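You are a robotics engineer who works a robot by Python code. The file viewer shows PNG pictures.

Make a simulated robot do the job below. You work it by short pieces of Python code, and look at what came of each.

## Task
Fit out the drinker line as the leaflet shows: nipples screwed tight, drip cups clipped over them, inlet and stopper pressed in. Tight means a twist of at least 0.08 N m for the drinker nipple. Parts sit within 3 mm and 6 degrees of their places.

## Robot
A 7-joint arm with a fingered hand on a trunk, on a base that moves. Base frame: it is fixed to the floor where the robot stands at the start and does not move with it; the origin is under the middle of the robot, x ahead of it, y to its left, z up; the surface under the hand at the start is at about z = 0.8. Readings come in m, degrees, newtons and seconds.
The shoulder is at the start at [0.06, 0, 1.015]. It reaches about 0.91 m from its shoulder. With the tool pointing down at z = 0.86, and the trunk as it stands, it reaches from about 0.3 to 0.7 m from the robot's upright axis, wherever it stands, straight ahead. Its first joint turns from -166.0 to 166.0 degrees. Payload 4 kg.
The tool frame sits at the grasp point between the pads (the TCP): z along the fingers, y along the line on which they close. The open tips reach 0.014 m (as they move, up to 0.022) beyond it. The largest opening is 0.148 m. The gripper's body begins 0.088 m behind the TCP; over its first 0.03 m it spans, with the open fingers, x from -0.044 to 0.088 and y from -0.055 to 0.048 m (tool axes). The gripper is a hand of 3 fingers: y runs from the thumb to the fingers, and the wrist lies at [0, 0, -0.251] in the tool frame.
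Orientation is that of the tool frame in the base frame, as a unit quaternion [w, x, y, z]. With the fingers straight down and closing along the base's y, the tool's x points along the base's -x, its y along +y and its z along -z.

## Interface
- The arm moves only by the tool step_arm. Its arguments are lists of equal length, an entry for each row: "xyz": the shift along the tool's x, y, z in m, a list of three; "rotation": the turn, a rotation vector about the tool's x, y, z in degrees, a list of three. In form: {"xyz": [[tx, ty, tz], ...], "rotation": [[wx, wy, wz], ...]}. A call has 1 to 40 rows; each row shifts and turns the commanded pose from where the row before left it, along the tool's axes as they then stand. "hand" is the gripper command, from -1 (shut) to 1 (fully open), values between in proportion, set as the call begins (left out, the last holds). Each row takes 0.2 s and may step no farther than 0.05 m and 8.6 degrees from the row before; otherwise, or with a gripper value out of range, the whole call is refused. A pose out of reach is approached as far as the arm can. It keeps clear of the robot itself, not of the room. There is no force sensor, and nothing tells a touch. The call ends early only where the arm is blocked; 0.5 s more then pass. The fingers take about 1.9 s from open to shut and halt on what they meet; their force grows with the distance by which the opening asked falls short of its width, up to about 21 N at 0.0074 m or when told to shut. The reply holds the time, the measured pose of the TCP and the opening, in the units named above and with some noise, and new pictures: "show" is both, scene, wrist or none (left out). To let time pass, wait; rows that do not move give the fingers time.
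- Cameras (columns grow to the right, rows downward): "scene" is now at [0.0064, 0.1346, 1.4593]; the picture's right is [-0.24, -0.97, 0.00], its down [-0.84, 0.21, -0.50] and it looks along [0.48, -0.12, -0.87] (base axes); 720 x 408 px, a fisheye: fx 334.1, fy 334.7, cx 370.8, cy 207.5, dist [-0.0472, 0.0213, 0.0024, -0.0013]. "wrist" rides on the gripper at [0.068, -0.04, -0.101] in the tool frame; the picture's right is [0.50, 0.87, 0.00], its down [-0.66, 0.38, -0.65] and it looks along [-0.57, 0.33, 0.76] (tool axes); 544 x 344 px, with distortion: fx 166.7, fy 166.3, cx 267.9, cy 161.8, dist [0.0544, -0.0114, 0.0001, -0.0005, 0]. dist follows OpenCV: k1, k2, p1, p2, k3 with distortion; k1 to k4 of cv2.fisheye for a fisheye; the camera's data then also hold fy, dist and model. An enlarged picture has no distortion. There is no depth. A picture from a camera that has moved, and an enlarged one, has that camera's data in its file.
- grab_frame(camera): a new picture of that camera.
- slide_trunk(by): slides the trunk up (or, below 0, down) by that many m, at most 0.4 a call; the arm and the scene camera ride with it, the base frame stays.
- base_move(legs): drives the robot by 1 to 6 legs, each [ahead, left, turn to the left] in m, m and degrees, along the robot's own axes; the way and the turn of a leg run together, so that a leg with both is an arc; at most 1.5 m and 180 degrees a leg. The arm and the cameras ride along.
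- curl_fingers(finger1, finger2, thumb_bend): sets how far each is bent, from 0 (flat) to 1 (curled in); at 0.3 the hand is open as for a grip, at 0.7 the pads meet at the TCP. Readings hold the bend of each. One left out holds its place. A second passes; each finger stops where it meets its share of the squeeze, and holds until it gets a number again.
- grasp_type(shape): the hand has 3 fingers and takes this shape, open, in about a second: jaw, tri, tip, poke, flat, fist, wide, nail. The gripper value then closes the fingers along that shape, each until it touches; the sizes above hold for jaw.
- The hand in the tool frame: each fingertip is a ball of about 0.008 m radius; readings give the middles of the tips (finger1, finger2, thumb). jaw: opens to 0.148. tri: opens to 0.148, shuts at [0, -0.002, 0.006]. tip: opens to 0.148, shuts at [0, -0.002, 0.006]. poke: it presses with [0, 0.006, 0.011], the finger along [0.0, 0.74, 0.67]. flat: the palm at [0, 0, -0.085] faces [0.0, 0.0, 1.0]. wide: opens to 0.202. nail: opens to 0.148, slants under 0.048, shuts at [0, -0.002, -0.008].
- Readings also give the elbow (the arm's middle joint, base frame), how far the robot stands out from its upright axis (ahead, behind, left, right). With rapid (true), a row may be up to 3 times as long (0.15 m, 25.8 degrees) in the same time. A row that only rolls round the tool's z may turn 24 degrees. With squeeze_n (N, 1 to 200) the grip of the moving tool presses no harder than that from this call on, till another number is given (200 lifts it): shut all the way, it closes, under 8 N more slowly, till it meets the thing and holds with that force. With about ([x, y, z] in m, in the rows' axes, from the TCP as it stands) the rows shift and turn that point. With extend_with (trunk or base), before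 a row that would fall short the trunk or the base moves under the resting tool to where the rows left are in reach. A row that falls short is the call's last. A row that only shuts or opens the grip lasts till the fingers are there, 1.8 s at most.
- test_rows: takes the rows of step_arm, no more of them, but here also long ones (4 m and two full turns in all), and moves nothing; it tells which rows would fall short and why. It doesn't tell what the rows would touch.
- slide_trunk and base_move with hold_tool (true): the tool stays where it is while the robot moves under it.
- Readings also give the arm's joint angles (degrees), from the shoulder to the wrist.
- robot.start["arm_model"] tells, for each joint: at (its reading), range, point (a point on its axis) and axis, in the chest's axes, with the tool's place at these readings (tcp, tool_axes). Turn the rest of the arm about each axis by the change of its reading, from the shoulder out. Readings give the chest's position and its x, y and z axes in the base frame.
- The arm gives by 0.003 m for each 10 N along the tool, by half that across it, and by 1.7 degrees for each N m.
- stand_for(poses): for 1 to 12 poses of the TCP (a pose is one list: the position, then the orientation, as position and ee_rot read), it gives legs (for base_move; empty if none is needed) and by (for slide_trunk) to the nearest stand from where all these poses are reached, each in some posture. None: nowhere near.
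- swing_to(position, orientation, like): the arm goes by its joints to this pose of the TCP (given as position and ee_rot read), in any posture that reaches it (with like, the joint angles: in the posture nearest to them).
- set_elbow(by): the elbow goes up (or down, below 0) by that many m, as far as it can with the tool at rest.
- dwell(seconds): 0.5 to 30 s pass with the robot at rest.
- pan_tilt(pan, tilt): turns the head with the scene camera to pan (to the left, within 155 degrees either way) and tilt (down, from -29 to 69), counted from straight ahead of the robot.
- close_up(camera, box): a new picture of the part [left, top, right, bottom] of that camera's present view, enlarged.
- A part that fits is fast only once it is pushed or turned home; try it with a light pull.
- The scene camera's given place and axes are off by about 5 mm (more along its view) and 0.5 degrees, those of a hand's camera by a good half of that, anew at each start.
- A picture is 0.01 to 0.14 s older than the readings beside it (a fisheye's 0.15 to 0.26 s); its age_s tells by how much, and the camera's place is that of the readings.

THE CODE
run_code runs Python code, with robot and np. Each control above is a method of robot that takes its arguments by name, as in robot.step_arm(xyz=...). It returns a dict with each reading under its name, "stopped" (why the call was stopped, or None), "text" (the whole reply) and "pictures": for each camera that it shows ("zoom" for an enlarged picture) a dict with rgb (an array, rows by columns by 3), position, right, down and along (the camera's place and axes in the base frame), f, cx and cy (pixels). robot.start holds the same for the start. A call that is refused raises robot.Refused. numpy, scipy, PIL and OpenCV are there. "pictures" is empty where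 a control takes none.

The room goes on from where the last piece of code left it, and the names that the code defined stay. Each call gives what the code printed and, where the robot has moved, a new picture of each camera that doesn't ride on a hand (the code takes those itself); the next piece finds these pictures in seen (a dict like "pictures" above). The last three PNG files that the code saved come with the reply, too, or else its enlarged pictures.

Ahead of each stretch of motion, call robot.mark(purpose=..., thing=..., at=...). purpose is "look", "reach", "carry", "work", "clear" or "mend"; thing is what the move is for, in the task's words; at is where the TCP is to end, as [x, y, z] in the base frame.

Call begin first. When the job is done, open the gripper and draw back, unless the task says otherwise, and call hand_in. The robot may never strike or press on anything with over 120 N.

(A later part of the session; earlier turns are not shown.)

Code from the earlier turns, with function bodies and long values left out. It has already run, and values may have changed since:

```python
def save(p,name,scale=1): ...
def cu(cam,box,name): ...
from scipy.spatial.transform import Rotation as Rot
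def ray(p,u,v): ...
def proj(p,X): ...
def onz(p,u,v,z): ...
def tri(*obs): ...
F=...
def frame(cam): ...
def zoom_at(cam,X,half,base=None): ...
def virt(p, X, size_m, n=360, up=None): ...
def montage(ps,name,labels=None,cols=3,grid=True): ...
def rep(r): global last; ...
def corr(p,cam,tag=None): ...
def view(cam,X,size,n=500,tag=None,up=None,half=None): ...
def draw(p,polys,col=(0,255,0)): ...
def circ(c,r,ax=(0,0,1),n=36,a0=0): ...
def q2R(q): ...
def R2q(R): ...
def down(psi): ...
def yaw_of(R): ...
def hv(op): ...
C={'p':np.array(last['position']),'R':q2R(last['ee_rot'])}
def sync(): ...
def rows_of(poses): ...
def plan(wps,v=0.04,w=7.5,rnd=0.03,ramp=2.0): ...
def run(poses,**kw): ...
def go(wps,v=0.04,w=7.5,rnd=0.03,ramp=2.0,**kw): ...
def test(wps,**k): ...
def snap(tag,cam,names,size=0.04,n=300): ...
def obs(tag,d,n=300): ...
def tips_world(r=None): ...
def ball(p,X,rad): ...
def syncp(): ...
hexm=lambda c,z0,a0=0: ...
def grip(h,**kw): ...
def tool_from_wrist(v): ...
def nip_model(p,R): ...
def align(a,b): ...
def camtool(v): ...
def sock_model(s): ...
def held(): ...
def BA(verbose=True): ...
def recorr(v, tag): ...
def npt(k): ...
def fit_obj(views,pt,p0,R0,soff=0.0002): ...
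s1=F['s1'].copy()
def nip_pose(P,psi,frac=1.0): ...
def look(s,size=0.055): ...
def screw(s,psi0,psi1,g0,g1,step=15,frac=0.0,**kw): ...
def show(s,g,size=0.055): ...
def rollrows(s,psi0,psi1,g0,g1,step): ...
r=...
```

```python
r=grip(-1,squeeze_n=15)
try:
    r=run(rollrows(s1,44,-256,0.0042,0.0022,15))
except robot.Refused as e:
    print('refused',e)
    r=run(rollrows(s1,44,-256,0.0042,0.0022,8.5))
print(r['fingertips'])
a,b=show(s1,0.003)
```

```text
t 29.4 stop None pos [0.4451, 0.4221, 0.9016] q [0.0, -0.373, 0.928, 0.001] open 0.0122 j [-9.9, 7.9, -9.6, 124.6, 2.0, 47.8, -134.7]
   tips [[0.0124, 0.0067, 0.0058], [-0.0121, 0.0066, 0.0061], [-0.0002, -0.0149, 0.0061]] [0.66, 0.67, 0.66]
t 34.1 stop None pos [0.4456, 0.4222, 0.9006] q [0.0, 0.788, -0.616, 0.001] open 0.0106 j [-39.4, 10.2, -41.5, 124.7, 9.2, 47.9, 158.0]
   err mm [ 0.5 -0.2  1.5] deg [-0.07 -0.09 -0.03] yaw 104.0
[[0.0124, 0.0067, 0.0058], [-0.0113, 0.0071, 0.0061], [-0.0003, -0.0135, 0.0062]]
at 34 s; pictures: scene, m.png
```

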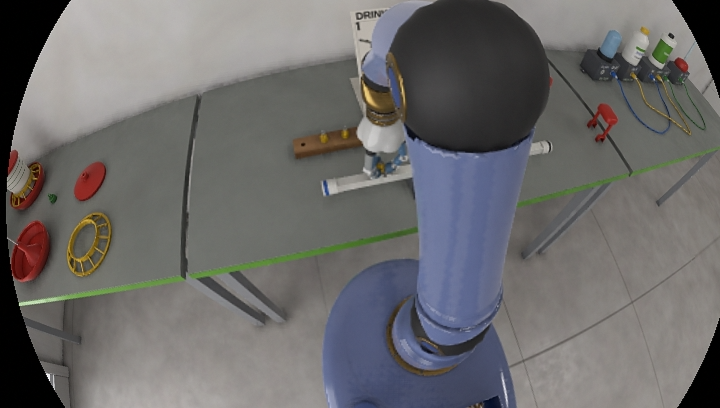

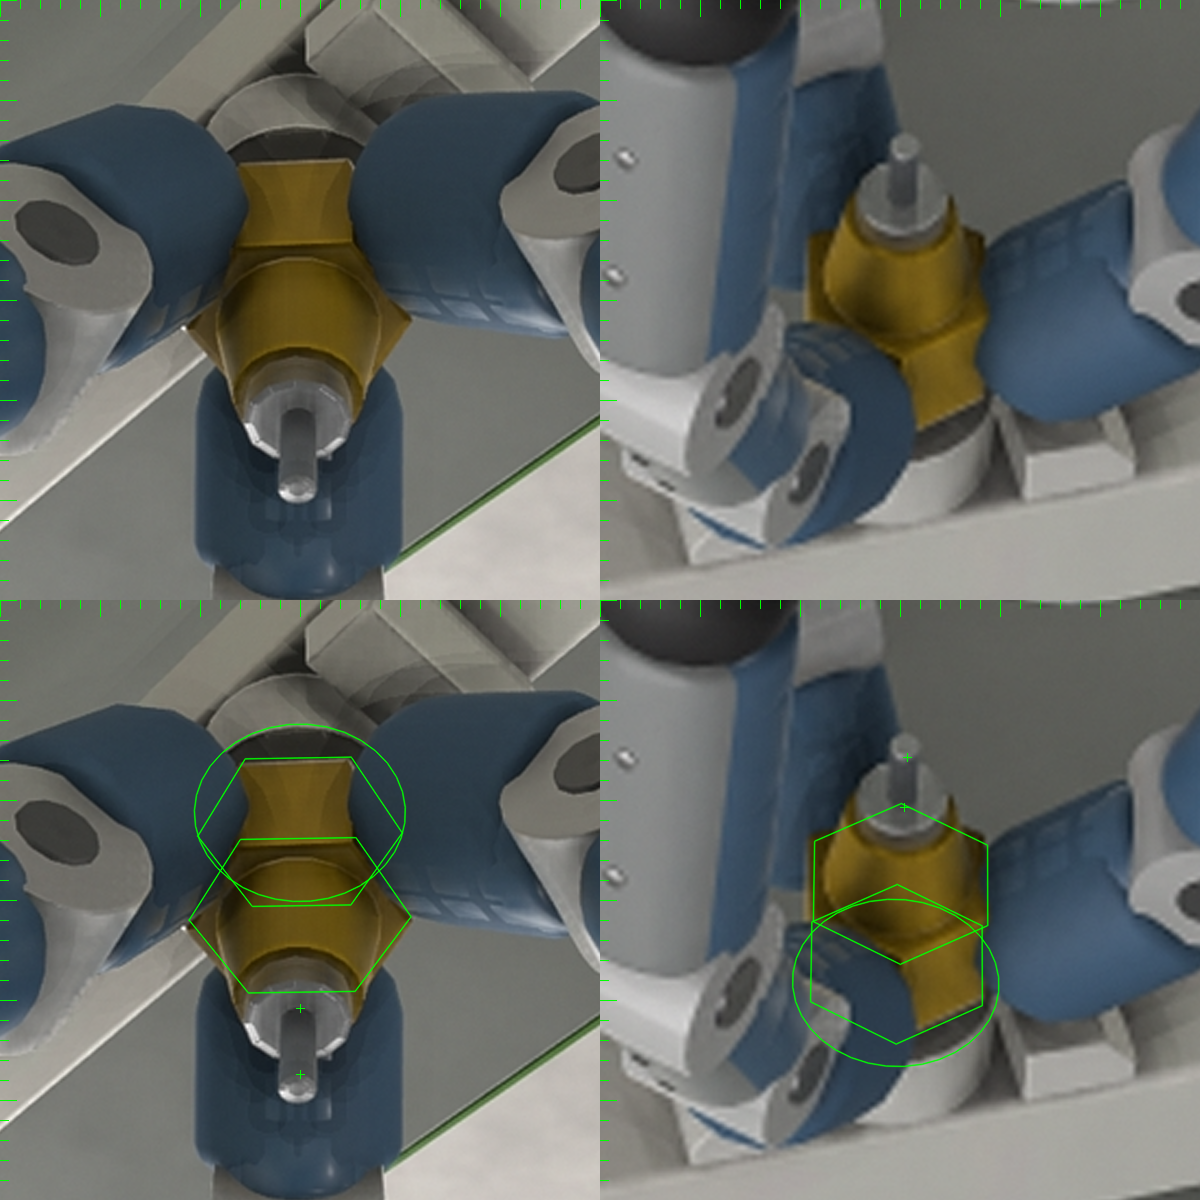

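```python
def stroke(s,pa,pb,pc,g0,g1,step=15,sq=15):
    # open at pa, roll back to pb, grip, turn to pc
    r=grip(hv(0.032))
    r=run(rollrows(s,pa,pb,g0+0.0005,g0+0.0005,23.5))
    if r['stopped']: return r
    r=grip(-1,squeeze_n=sq)
    r=run(rollrows(s,pb,pc,g0,g1,step)); print(r['fingertips']); return r
r=stroke(s1,-256,44,-256,0.0028,0.001)
a,b=show(s1,0.0015)
```

```text
t 35.3 stop None pos [0.4456, 0.4223, 0.9003] q [0.0, 0.788, -0.616, 0.001] open 0.0326 j [-39.4, 10.2, -41.5, 124.8, 9.2, 47.9, 158.0]
   tips [[0.0209, 0.012, 0.0062], [-0.0205, 0.0123, 0.0053], [-0.0003, -0.0244, 0.0061]] [0.61, 0.62, 0.61]
t 38.5 stop None pos [0.4465, 0.4226, 0.9015] q [0.0, -0.376, 0.927, 0.002] open 0.0327 j [-5.3, 7.9, -4.7, 124.6, 1.1, 47.7, -134.2]
   err mm [1.4 0.2 1.3] deg [0.21 0.09 0.16] yaw 44.2
t 39.9 stop None pos [0.4466, 0.4226, 0.9012] q [-0.001, -0.374, 0.928, 0.001] open 0.0141 j [-5.4, 7.9, -4.7, 124.6, 1.1, 47.7, -134.0]
   tips [[0.0123, 0.0069, 0.0064], [-0.0119, 0.007, 0.0064], [-0.0005, -0.0146, 0.0059]] [0.67, 0.67, 0.66]
t 44.6 stop None pos [0.4456, 0.4229, 0.8992] q [0.001, 0.788, -0.616, 0.0] open 0.0152 j [-40.2, 10.5, -42.5, 124.9, 9.6, 47.7, 157.6]
   err mm [0.5 0.5 1.3] deg [-0.09  0.07 -0.03] yaw 104.0
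[[0.0127, 0.0087, 0.0053], [-0.0102, 0.0075, 0.0045], [0.0003, -0.0137, 0.005]]
at 45 s; pictures: scene, m.png
```

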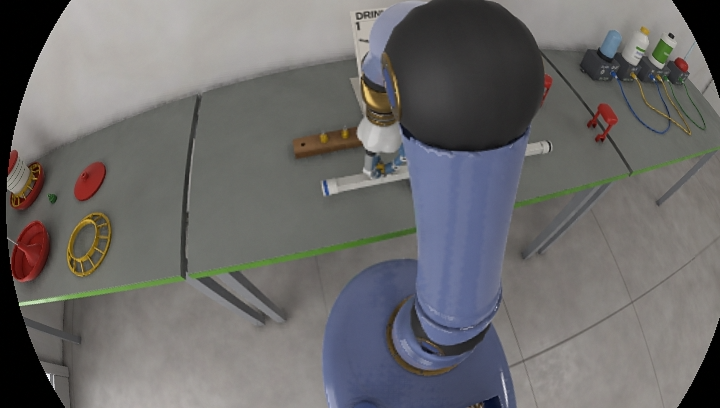

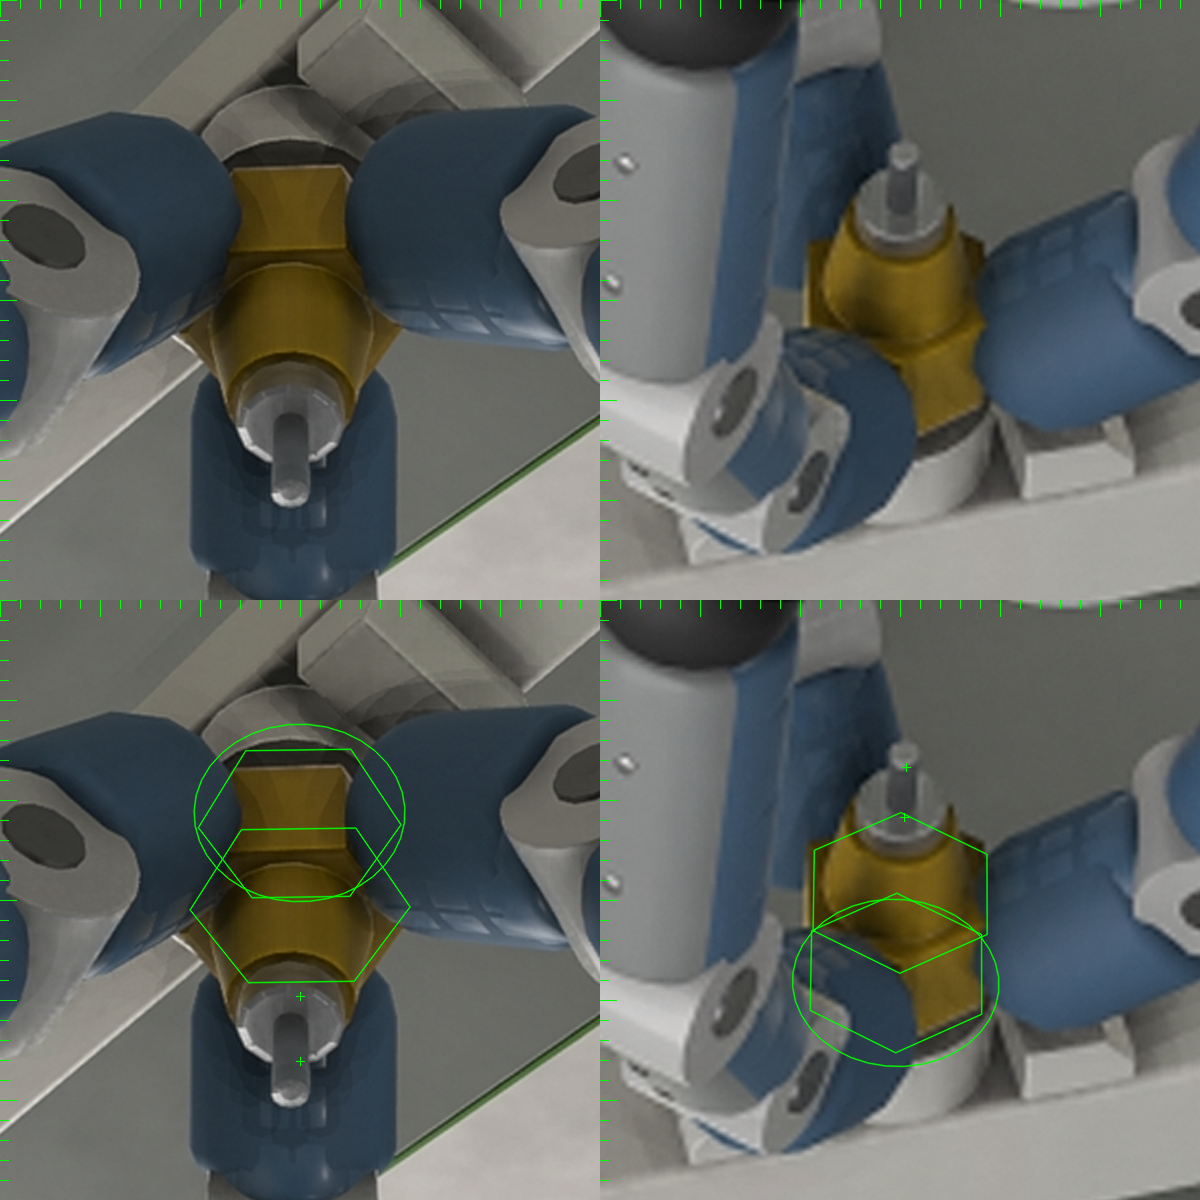

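```python
r=stroke(s1,-256,44,-256,0.0018,0.0004)
a,b=show(s1,0.0005)
```

```text
t 45.8 stop None pos [0.4452, 0.4231, 0.8991] q [0.001, 0.788, -0.615, 0.0] open 0.0322 j [-40.2, 10.5, -42.5, 124.9, 9.6, 47.7, 157.6]
   tips [[0.0205, 0.0121, 0.0066], [-0.0197, 0.0117, 0.0048], [0.0001, -0.0237, 0.0065]] [0.62, 0.62, 0.61]
t 48.9 stop None pos [0.4458, 0.4213, 0.8998] q [-0.001, -0.376, 0.927, 0.002] open 0.0326 j [-5.3, 8.0, -4.8, 124.7, 1.2, 47.5, -134.6]
   err mm [ 0.7 -1.1  0.6] deg [0.17 0.19 0.16] yaw 44.2
t 50.2 stop None pos [0.4456, 0.4214, 0.8996] q [-0.001, -0.374, 0.927, 0.003] open 0.0145 j [-5.3, 8.0, -4.9, 124.8, 1.2, 47.5, -134.3]
   tips [[0.0122, 0.0072, 0.0066], [-0.0124, 0.0068, 0.0055], [0.0005, -0.0148, 0.0051]] [0.67, 0.67, 0.65]
t 54.8 stop None pos [0.4449, 0.4211, 0.8974] q [0.001, 0.787, -0.617, 0.001] open 0.0158 j [-40.7, 10.8, -43.0, 125.0, 9.7, 47.4, 157.6]
   err mm [-0.2 -1.3  0.1] deg [-0.16 -0.02 -0.19] yaw 103.8
[[0.0122, 0.0072, 0.0066], [-0.0124, 0.0068, 0.0055], [-0.001, -0.0141, 0.0053]]
at 55 s; pictures: scene, m.png
```

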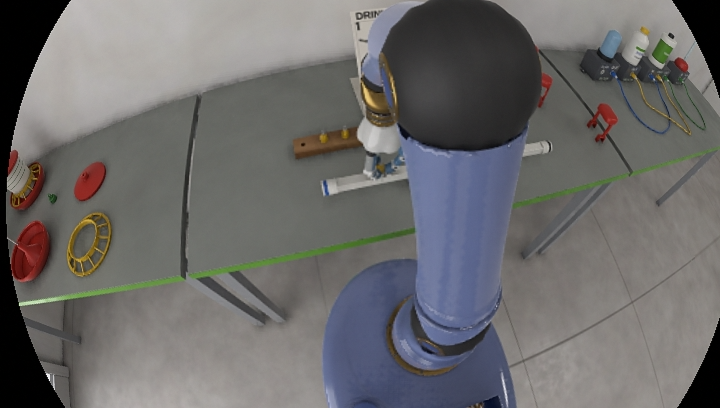

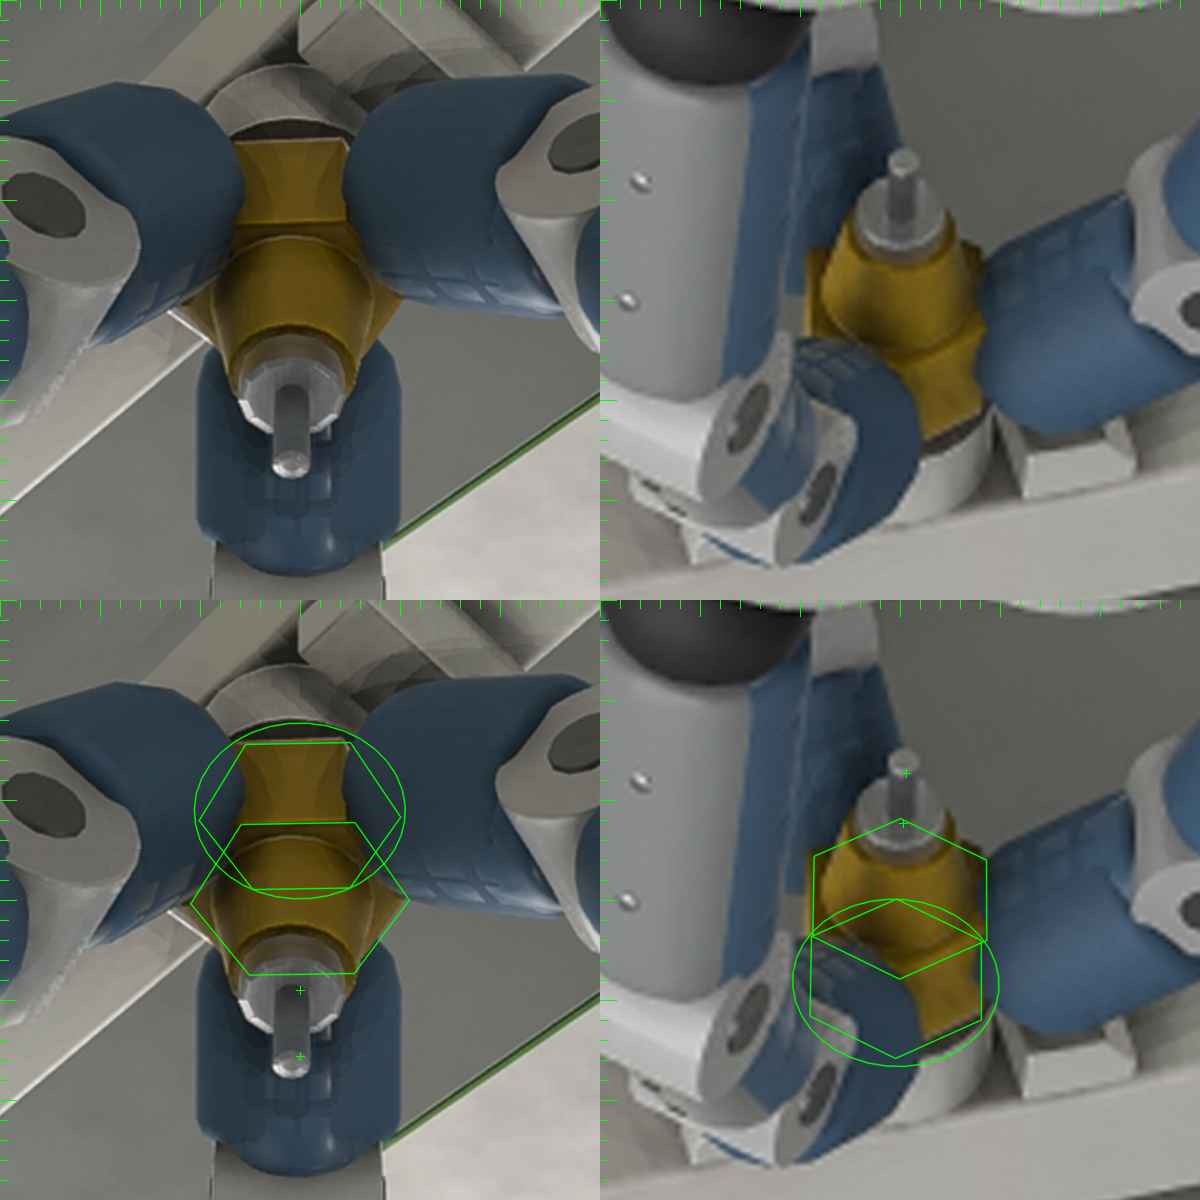

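```python
def wv(n=400,size=0.045):
    P=np.array(last['position'])+q2R(last['ee_rot']).apply([0,0,0.004])
    return view('wrist',P,size,n)
r=stroke(s1,-256,44,-46,0.001,0.0005,step=12)
ims=[wv()]
r=run(rollrows(s1,-46,-76,0.0005,0.0004,10)); print(r['fingertips']); ims.append(wv())
montage(ims,'m.png')
```

```text
t 56.2 stop None pos [0.4458, 0.4233, 0.8967] q [0.001, 0.789, -0.615, 0.002] open 0.0316 j [-40.7, 10.9, -42.9, 125.0, 9.8, 47.4, 157.4]
   tips [[0.0213, 0.0131, 0.0055], [-0.0201, 0.0123, 0.0049], [-0.0003, -0.0231, 0.0061]] [0.61, 0.62, 0.62]
t 59.4 stop None pos [0.4463, 0.423, 0.899] q [0.001, -0.377, 0.926, 0.001] open 0.0317 j [-5.1, 8.2, -4.5, 124.8, 1.2, 47.2, -134.4]
   err mm [1.2 0.6 0.6] deg [ 0.15 -0.06  0.31] yaw 44.3
t 60.7 stop None pos [0.4464, 0.423, 0.8986] q [0.0, -0.374, 0.927, 0.002] open 0.0126 j [-5.2, 8.2, -4.6, 124.8, 1.2, 47.1, -134.1]
   tips [[0.0131, 0.0072, 0.0063], [-0.0106, 0.007, 0.0065], [0.0001, -0.0129, 0.0058]] [0.66, 0.67, 0.66]
t 62.9 stop None pos [0.4456, 0.4217, 0.8978] q [0.002, 0.392, 0.92, 0.002] open 0.0116 j [-17.2, 8.4, -17.4, 125.2, 3.6, 46.6, -46.4]
   err mm [ 0.5 -0.7  0.4] deg [ 0.12 -0.3  -0.16] yaw -46.2
[[0.0117, 0.0073, 0.006], [-0.0123, 0.0062, 0.006], [0.0001, -0.0129, 0.0058]]
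t 63.9 stop None pos [0.4454, 0.4214, 0.8978] q [-0.001, 0.615, 0.789, -0.001] open 0.0115 j [-19.7, 8.8, -20.1, 124.9, 3.8, 47.1, -16.9]
   err mm [ 0.3 -1.   0.5] deg [-0.02  0.16  0.13] yaw -75.9
[[0.0117, 0.0073, 0.006], [-0.0123, 0.0062, 0.006], [0.0001, -0.0129, 0.0058]]
at 64 s; pictures: scene, m.png
```

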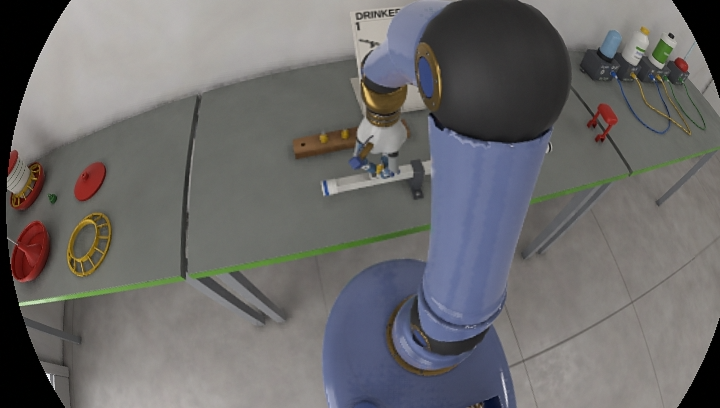

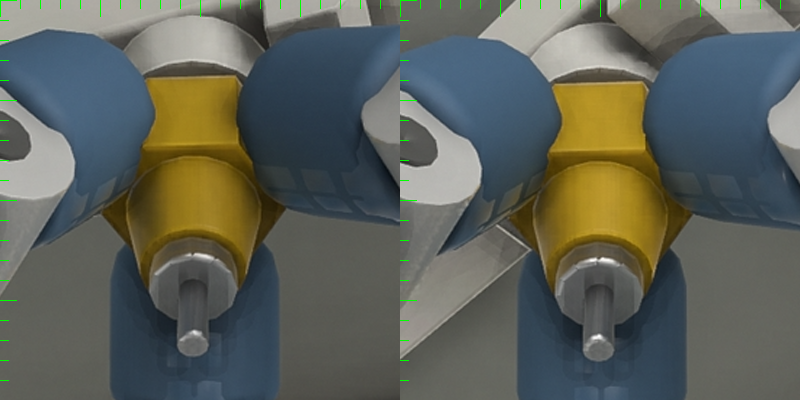

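```python
ims=[]
r=run(rollrows(s1,-76,-106,0.0004,0.0003,10)); print(r['fingertips']); ims.append(wv())
a,b=look(s1)
montage(ims+[view('scene',s1+[0,0,0.014],0.05,400)],'m.png')
```

```text
t 65.3 stop None pos [0.4444, 0.4212, 0.8969] q [0.0, 0.8, 0.6, 0.0] open 0.0116 j [-22.2, 8.8, -22.9, 125.1, 4.7, 46.9, 12.6]
   err mm [-0.7 -1.2 -0.3] deg [ 0.    0.   -0.26] yaw -106.3
[[0.0117, 0.0073, 0.006], [-0.011, 0.0073, 0.006], [0.0001, -0.0129, 0.0058]]
at 65 s; pictures: scene, m.png
```

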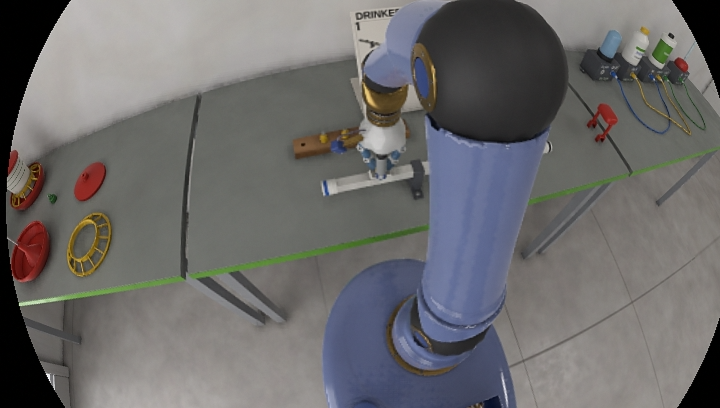

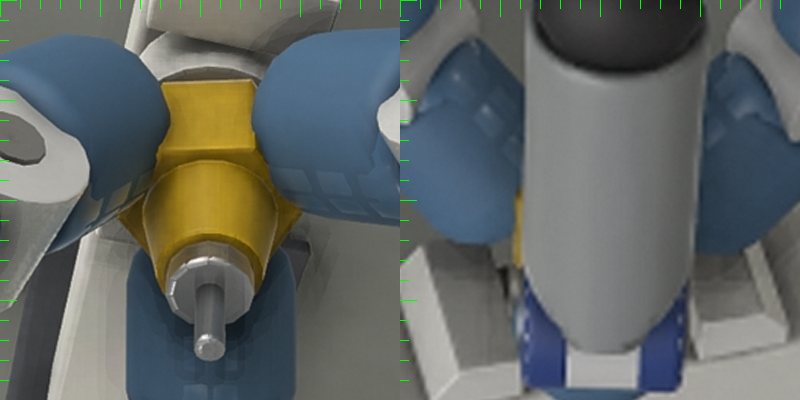

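```python
r=run(rollrows(s1,-106,-146,0.0003,0.0002,10)); print(r['fingertips']); ims.append(wv())
montage(ims+[view('scene',s1+[0,0,0.014],0.05,400)],'m.png')
```

```text
t 66.7 stop None pos [0.4441, 0.4213, 0.8967] q [0.003, 0.957, 0.292, -0.001] open 0.0116 j [-26.1, 9.0, -26.8, 125.2, 5.1, 46.7, 52.2]
   err mm [-1.  -1.1 -0.4] deg [-0.36  0.01 -0.06] yaw -146.1
[[0.0117, 0.0073, 0.006], [-0.011, 0.0073, 0.006], [0.0001, -0.0129, 0.0058]]
at 67 s; pictures: scene, m.png
```

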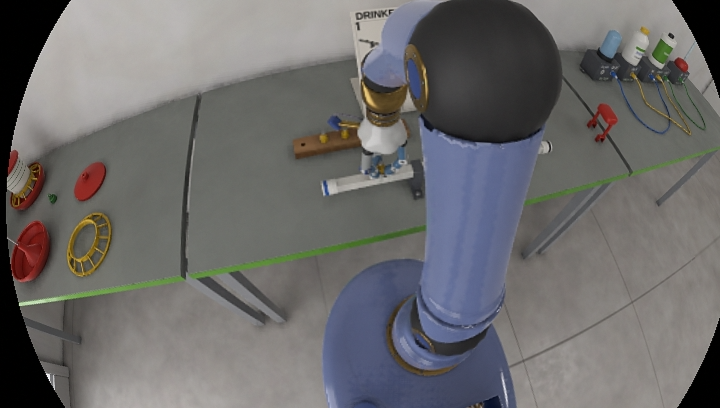

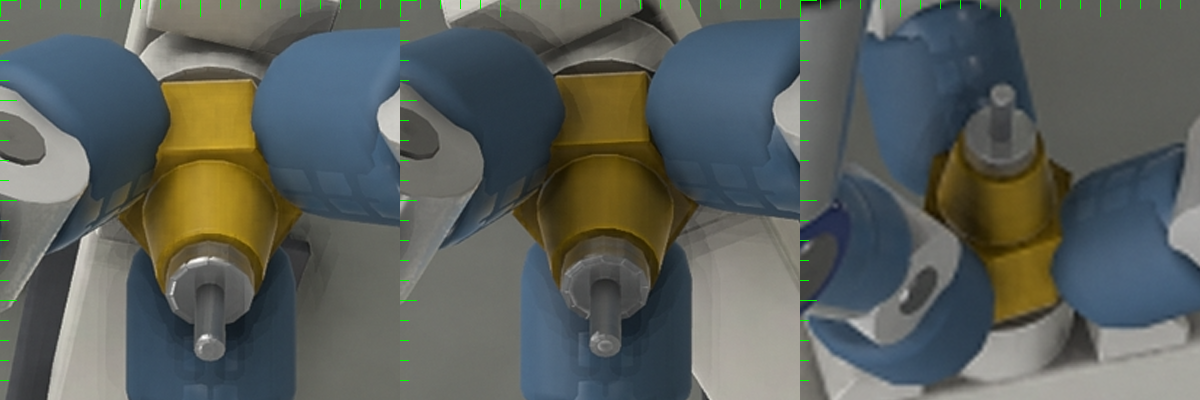

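```python
r=run(rollrows(s1,-146,-171,0.0002,0.0002,8)); print(r['fingertips']); ims.append(wv())
montage(ims[-2:]+[view('scene',s1+[0,0,0.014],0.05,400)],'m.png')
```

```text
t 67.9 stop None pos [0.4445, 0.4218, 0.8974] q [0.001, 0.997, 0.082, -0.002] open 0.012 j [-28.1, 9.4, -29.3, 125.0, 6.2, 47.2, 75.5]
   err mm [-0.6 -0.6  0.3] deg [-0.13  0.22  0.4 ] yaw -170.6
[[0.0138, 0.0063, 0.0055], [-0.0097, 0.0083, 0.006], [0.0001, -0.0129, 0.0058]]
at 68 s; pictures: scene, m.png
```

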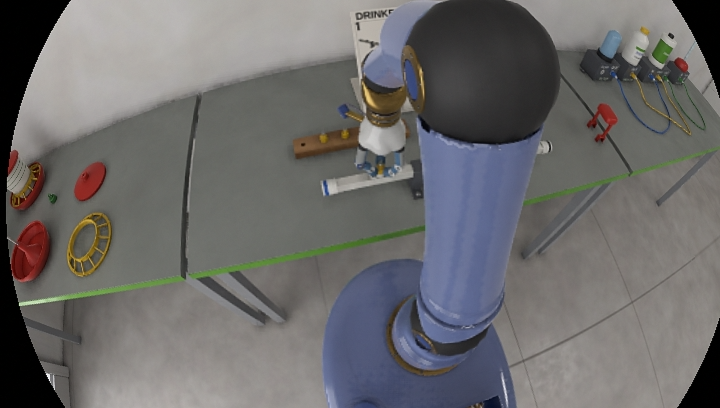

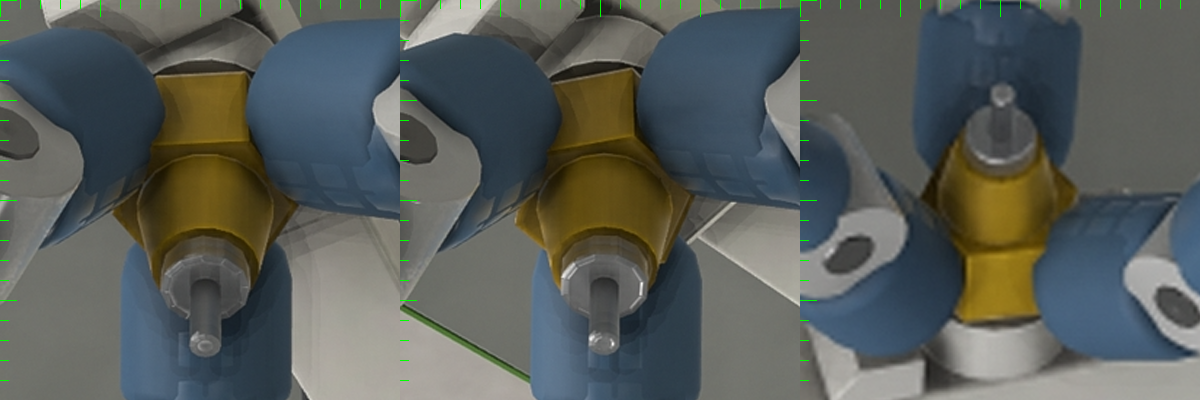

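```python
def hexang(p,e,z):
    n=p['rgb'].shape[0]; A=onz(p,e[0][0]%n,e[0][1]%n,z); B=onz(p,e[1][0]%n,e[1][1]%n,z); return round(np.degrees(np.arctan2(*(B-A)[[1,0]])),1)
print(hexang(ims[-2],[(156,75),(246,71)],s1[2]),hexang(ims[-1],[(553,81),(634,69)],s1[2]))
r=run(rollrows(s1,-171,-186,0.0002,0.0002,6)); print(r['fingertips']); ims.append(wv())
montage(ims[-2:]+[view('scene',s1+[0,0,0.014],0.05,400)],'m.png')
```

```text
-23.6 -40.7
t 69.1 stop None pos [0.4443, 0.4223, 0.8975] q [0.003, 0.999, -0.05, 0.0] open 0.0119 j [-29.9, 9.4, -30.9, 125.2, 6.2, 47.0, 90.6]
   err mm [-0.8 -0.1  0.4] deg [-0.34  0.02  0.27] yaw 174.3
[[0.0145, 0.0042, 0.0059], [-0.0102, 0.0086, 0.0063], [0.0001, -0.0129, 0.0058]]
at 69 s; pictures: scene, m.png
```

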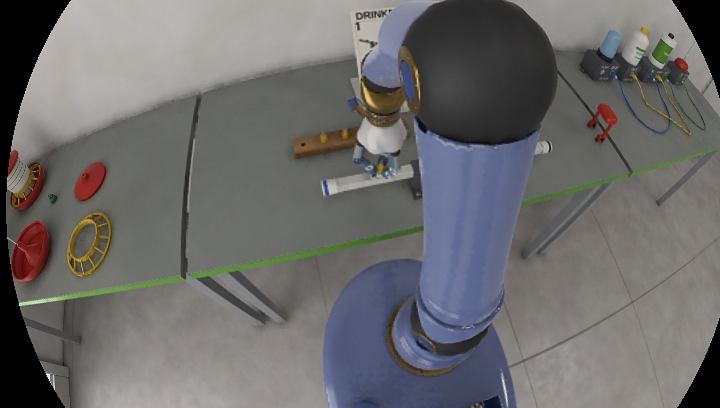

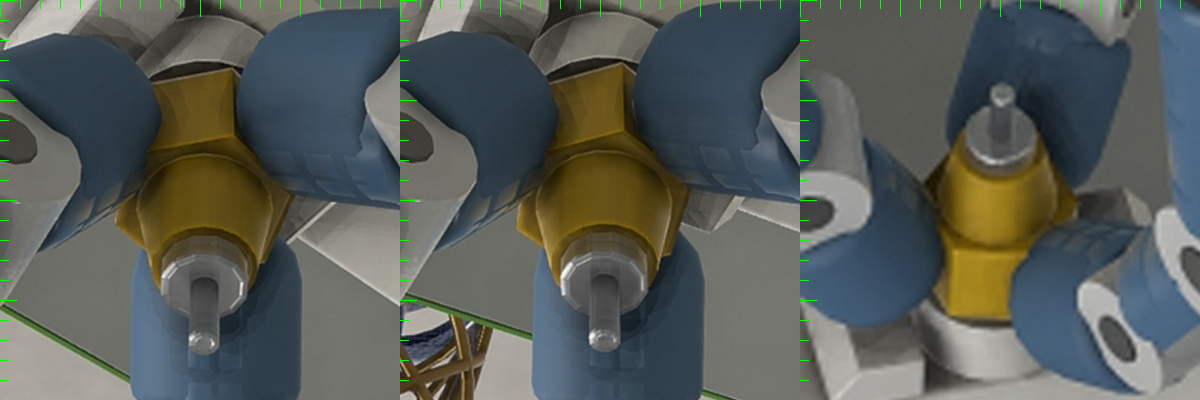

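```python
print(hexang(ims[-1],[(549,82),(624,64)],s1[2]))
r=run(rollrows(s1,-186,-200,0.0002,0.0002,6)); print(r['fingertips']); ims.append(wv())
montage(ims[-2:]+[view('scene',s1+[0,0,0.014],0.05,400)],'m.png')
```

```text
-50.4
t 70.3 stop None pos [0.4444, 0.4246, 0.8971] q [0.002, 0.986, -0.166, -0.002] open 0.0108 j [-31.3, 9.5, -32.4, 125.1, 6.9, 47.4, 103.6]
   err mm [-0.7  2.2  0. ] deg [-0.19  0.27  0.89] yaw 160.9
[[0.0159, 0.0041, 0.0068], [-0.0079, 0.0101, 0.0046], [-0.0003, -0.0136, 0.0057]]
at 70 s; pictures: scene, m.png
```

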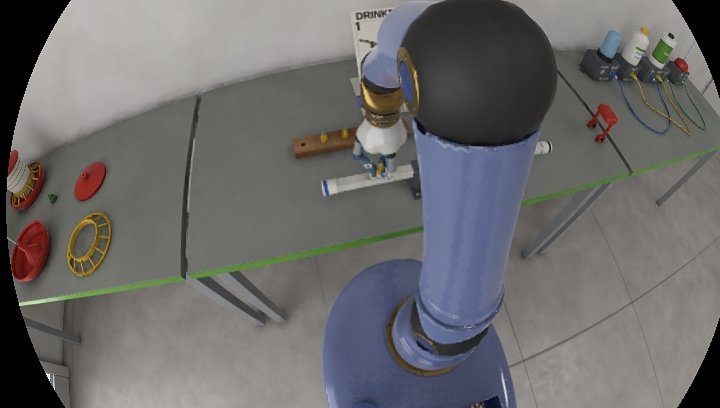

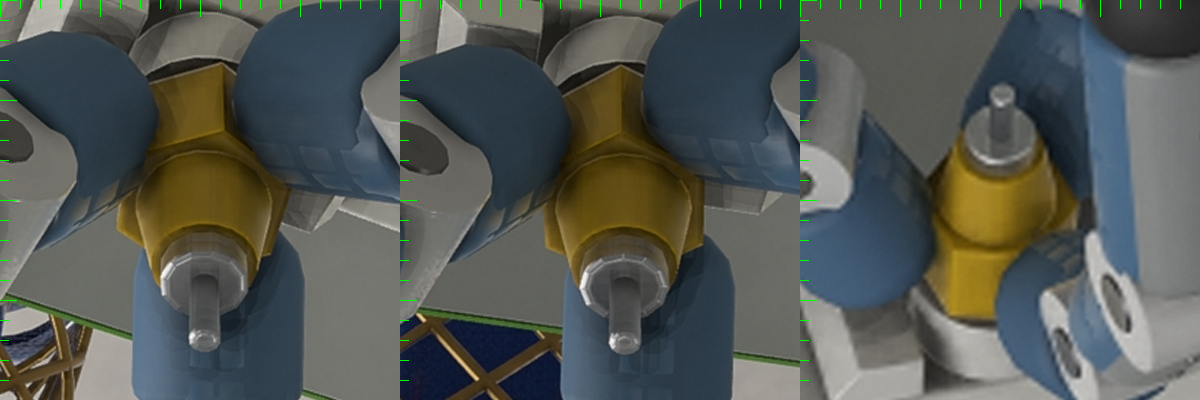

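```python
robot.mark(purpose='clear',thing='drinker nipple',at=[s1[0],s1[1],0.945])
r=grip(hv(0.038))
def plan_z(pts,psis,v=0.04,w=21,rnd=0.03,ramp=2.0):
    # tool straight down; waypoints with unwrapped yaw
    P=np.array([C['p']]+[np.array(x,float) for x in pts]); psis=np.array(psis,float)
    Ls=[max(np.linalg.norm(P[i+1]-P[i])/v,abs(psis[i+1]-psis[i])/w,1e-6) for i in range(len(P)-1)]
    S=np.r_[0,np.cumsum(Ls)]; Q=np.c_[P,psis]
    def lin(s): s=np.clip(s,0,S[-1]); return np.array([np.interp(s,S,Q[:,k]) for k in range(4)])
    def pos(s):
        for i in range(1,len(P)-1):
            h=min(rnd/v,Ls[i-1]/2,Ls[i]/2)
            if h>0 and abs(s-S[i])<h:
                t=(s-S[i]+h)/(2*h); return (1-t)**2*lin(S[i]-h)+2*t*(1-t)*Q[i]+t*t*lin(S[i]+h)
        return lin(s)
    n=1
    while True:
        k=np.arange(n)+0.5; sp=np.minimum(1,np.minimum(k,n-k)/ramp)
        if sp.sum()>=S[-1]-1e-9: break
        n+=1
    ss=np.clip(np.cumsum(sp)/sp.sum()*S[-1],0,S[-1])
    return [(pos(s)[:3],down(pos(s)[3])) for s in ss]
def goz(pts,psis,v=0.04,w=21,rnd=0.03,ramp=2.0,**kw):
    try: return run(plan_z(pts,psis,v,w,rnd,ramp),**kw)
    except robot.Refused as e:
        print('refused',e); return run(plan_z(pts,psis,v,8.3,rnd,ramp),**kw)
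n2=F['n2'].copy(); p=C['p'].copy()
off=down(60).apply([0,0.001,0])
g2=np.array([n2[0],n2[1],0.8385])-off
robot.mark(purpose='reach',thing='drinker nipple',at=g2.tolist())
r=goz([[p[0],p[1],0.955],[g2[0],g2[1],0.935],[g2[0],g2[1],0.885],g2],[-200,-190,50,60,60],v=0.03,rnd=0.02)
def pickview(n):
    a=view('wrist',np.array([n[0],n[1],0.832]),0.07,600); b=view('scene',np.array([n[0],n[1],0.832]),0.09,600)
    montage([draw(a,hexm(n,0.8234)),draw(b,hexm(n,0.8234))],'m.png'); return a,b
a,b=pickview(n2)
```

```text
t 71.7 stop None pos [0.4455, 0.4233, 0.8979] q [0.001, 0.985, -0.171, -0.002] open 0.0373 j [-31.2, 9.6, -32.4, 124.8, 7.0, 47.4, 104.0]
   tips [[0.0248, 0.0126, 0.0063], [-0.0241, 0.0138, 0.0063], [0.0, -0.027, 0.0053]] [0.6, 0.59, 0.6]
refused row 4 steps farther than a row can; nothing moved
t 79.6 stop None pos [0.6181, 0.5203, 0.8379] q [-0.003, -0.501, 0.865, 0.0] open 0.0373 j [-5.7, 40.4, 8.5, 85.7, -6.8, 54.6, -134.0]
   err mm [ 1.9 -0.5 -0.6] deg [-0.17  0.3   0.16] yaw 60.2
at 80 s; pictures: scene, m.png
```

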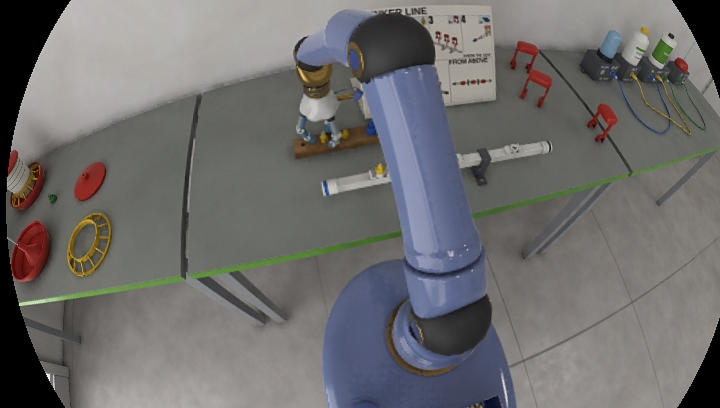

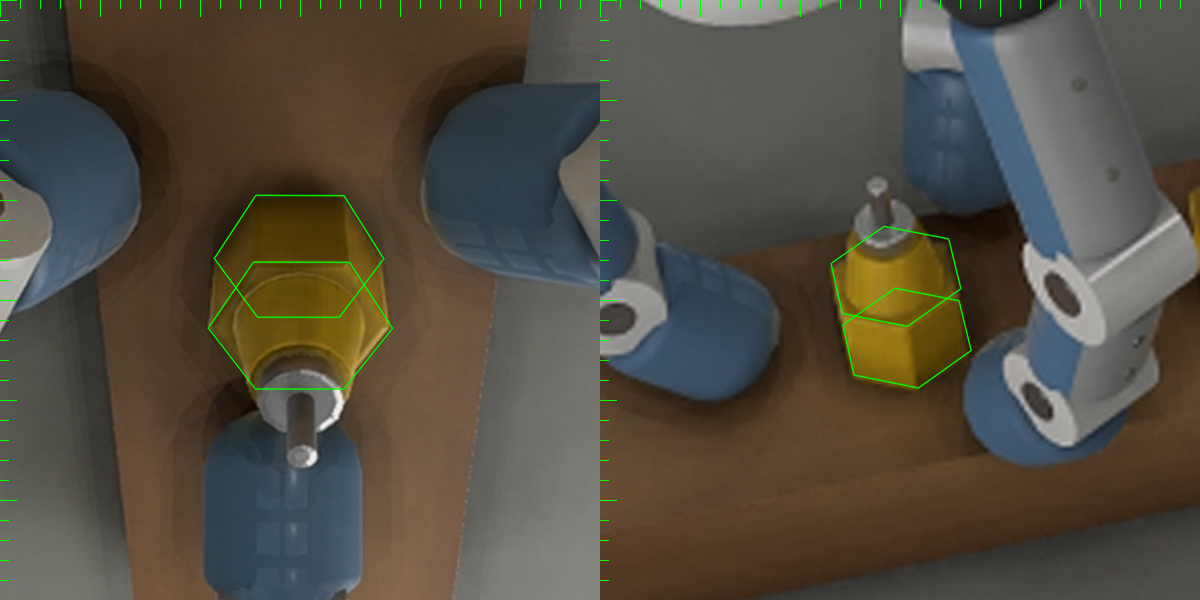

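```python
r=grip(-1,squeeze_n=15)
def circumc(T):
    T=np.array(T)[:,:2]; A=2*(T[1:]-T[0]); b=(T[1:]**2).sum(1)-(T[0]**2).sum(); return np.linalg.solve(A,b)
cc=circumc(r['fingertips']); print(cc)
a,b=pickview(n2)
```

```text
t 81.3 stop None pos [0.6182, 0.5206, 0.8376] q [-0.002, -0.501, 0.866, 0.0] open 0.0125 j [-5.8, 40.4, 8.5, 85.8, -6.8, 54.5, -134.0]
   tips [[0.0116, 0.007, 0.0064], [-0.0127, 0.0091, 0.006], [-0.0002, -0.0119, 0.0048]] [0.67, 0.66, 0.67]
[-0.0011  0.0018]
at 81 s; pictures: scene, m.png
```

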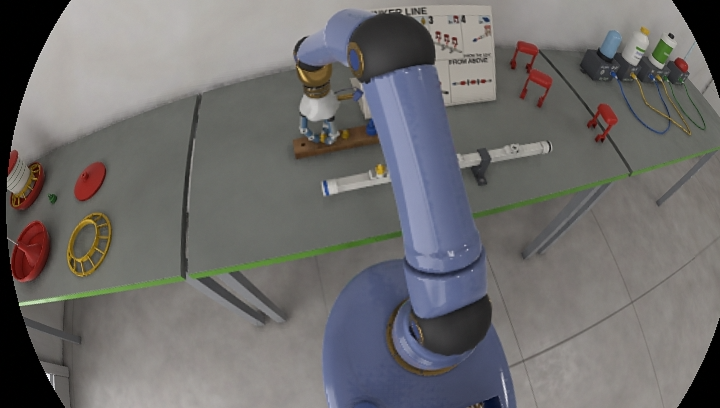

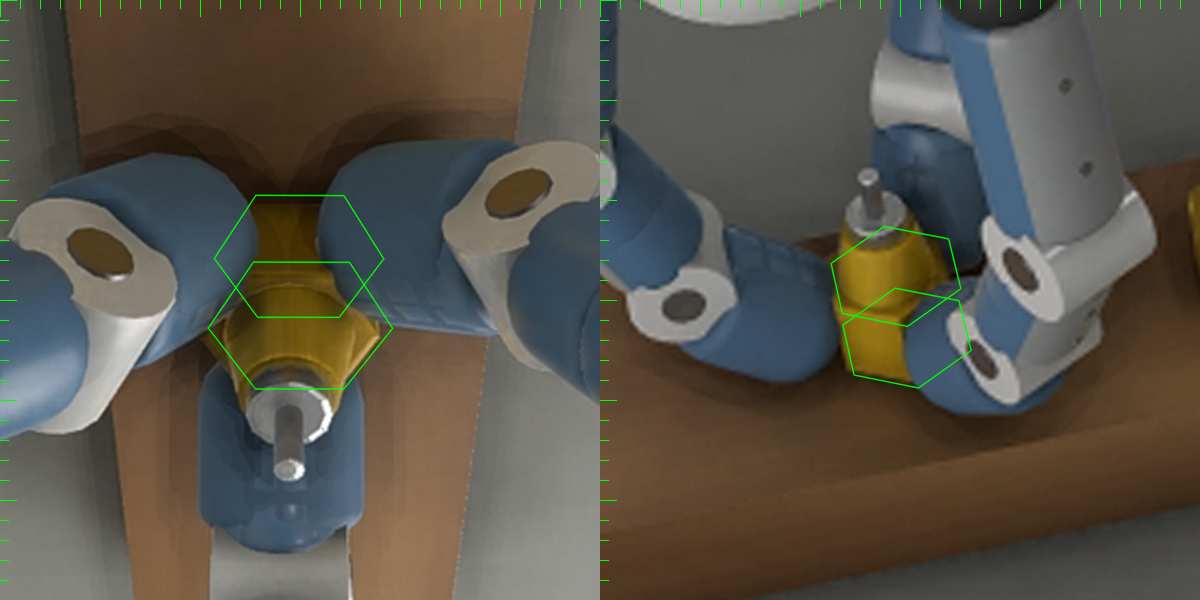

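```python
s2=F['s2'].copy()
H={'p':np.array([-0.0008,0.0015,0.015]),'R':Rot.from_euler('x',180,degrees=True)}; E=np.array([0.0006,-0.0008,0.001])
tgt=nip_pose(s2+[0,0,0.0145],46,0)
robot.mark(purpose='carry',thing='drinker nipple',at=(tgt[0]-[0,0,0.008]).tolist())
p=C['p'].copy()+[0.0005,0,0]
poses=[(p+[0,0,0.004],down(60)),(p+[0,0,0.012],down(60))]
Csave=dict(C); C['p']=poses[-1][0]
poses+=plan_z([p+[0,0,0.095],tgt[0]+[0,0,0.03],tgt[0]],[60,60,46,46],v=0.035,w=8,rnd=0.03); C.update(Csave)
r=run(poses+[poses[-1]]); print(r['fingertips'])
a=view('wrist',s2+[0,0,0.02],0.055,600); b=view('scene',s2+[0,0,0.022],0.06,600)
Rn=Rot.from_euler('z',46-60+1,degrees=True); Pn=s2+[0,0,0.0145]
montage([a,b,draw(a,nip_model(Pn,Rn)+sock_model(s2)),draw(b,nip_model(Pn,Rn)+sock_model(s2))],'m.png',cols=2)
```

```text
t 85.3 stop None pos [0.4472, 0.25, 0.9091] q [0.0, -0.391, 0.92, 0.0] open 0.0125 j [23.3, 12.7, -2.7, 116.3, 0.8, 51.0, -162.5]
   err mm [ 1.2 -0.4 -0.7] deg [0.   0.   0.05] yaw 46.1
[[0.0116, 0.007, 0.0064], [-0.0127, 0.0091, 0.006], [-0.0002, -0.0119, 0.0048]]
at 85 s; pictures: scene, m.png
```

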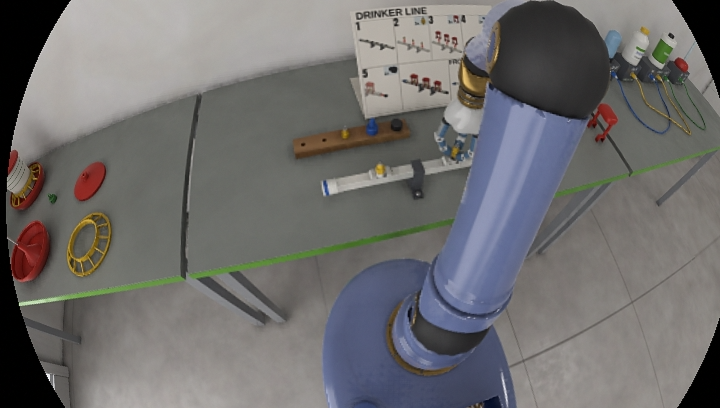

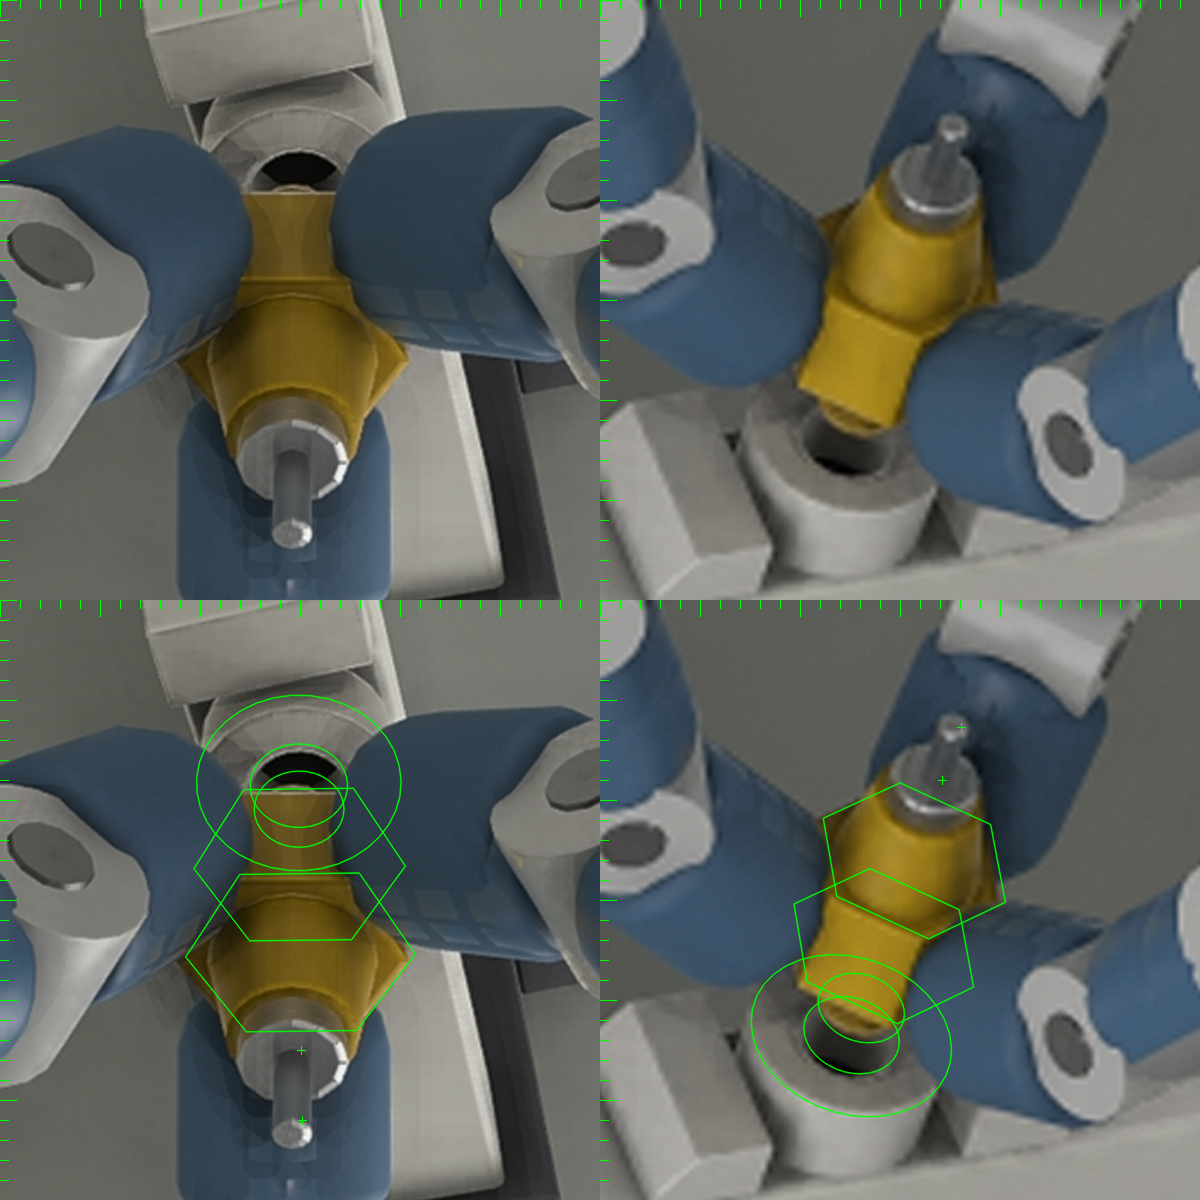

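```python
def turn(s,pa,pb,g0,g1,step=15,pre=[]):
    try: return run(pre+rollrows(s,pa,pb,g0,g1,step))
    except robot.Refused as e:
        print('refused',e); return run(pre+rollrows(s,pa,pb,g0,g1,8.5))
E=E+np.array([0.0003,0,0])
r=run([nip_pose(s2+[0,0,g],46,0) for g in (0.012,0.009,0.0065,0.0047)])
robot.mark(purpose='work',thing='drinker nipple',at=[s2[0],s2[1],0.896])
def gapview(s,g):
    a=view('wrist',s+[0,0,0.014],0.055,600); b=view('scene',s+[0,0,0.014],0.06,600)
    R=Rot.from_euler('z',yaw_of(C['R'])-60+1,degrees=True); m=nip_model(s+[0,0,g],R)[2:4]
    montage([draw(a,m),draw(b,m)],'m.png'); return a,b
a,b=gapview(s2,0.0062)
```

```text
t 86.3 stop None pos [0.447, 0.2495, 0.9033] q [0.0, -0.393, 0.92, -0.001] open 0.0126 j [23.4, 13.4, -2.6, 116.8, 0.8, 49.8, -162.7]
   err mm [ 1.3 -0.9  3.3] deg [-0.11 -0.04  0.26] yaw 46.3
at 86 s; pictures: scene, m.png
```

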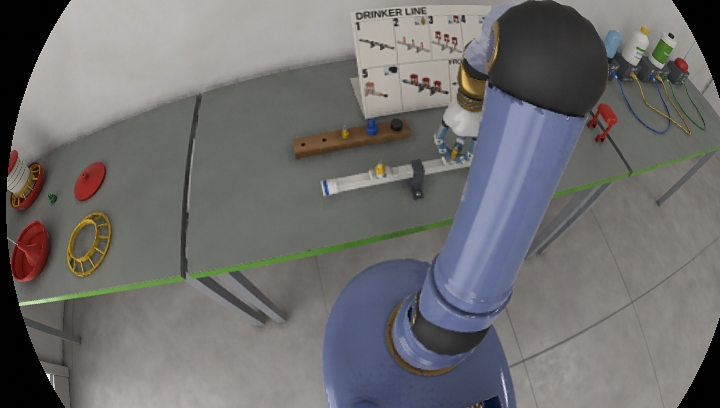

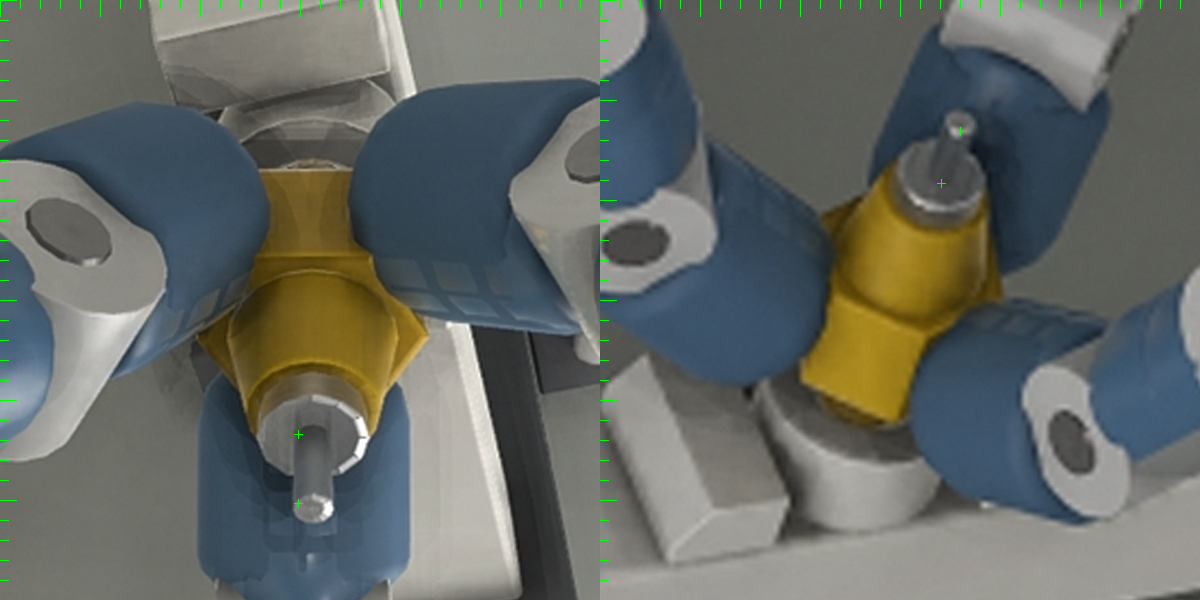

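```python
r=turn(s2,46,-284,0.0052,0.0040); print(r['fingertips'])
a,b=gapview(s2,0.0047)
```

```text
t 91.2 stop None pos [0.448, 0.2497, 0.9007] q [0.0, -0.616, 0.788, -0.002] open 0.0132 j [-26.3, 24.5, -62.3, 117.0, 27.0, 54.1, 143.6]
   err mm [ 1.6 -1.2  1.4] deg [-0.18 -0.14  0.03] yaw 76.0
[[0.0121, 0.0075, 0.0046], [-0.0137, 0.0076, 0.0045], [-0.0002, -0.0119, 0.0048]]
at 91 s; pictures: scene, m.png
```

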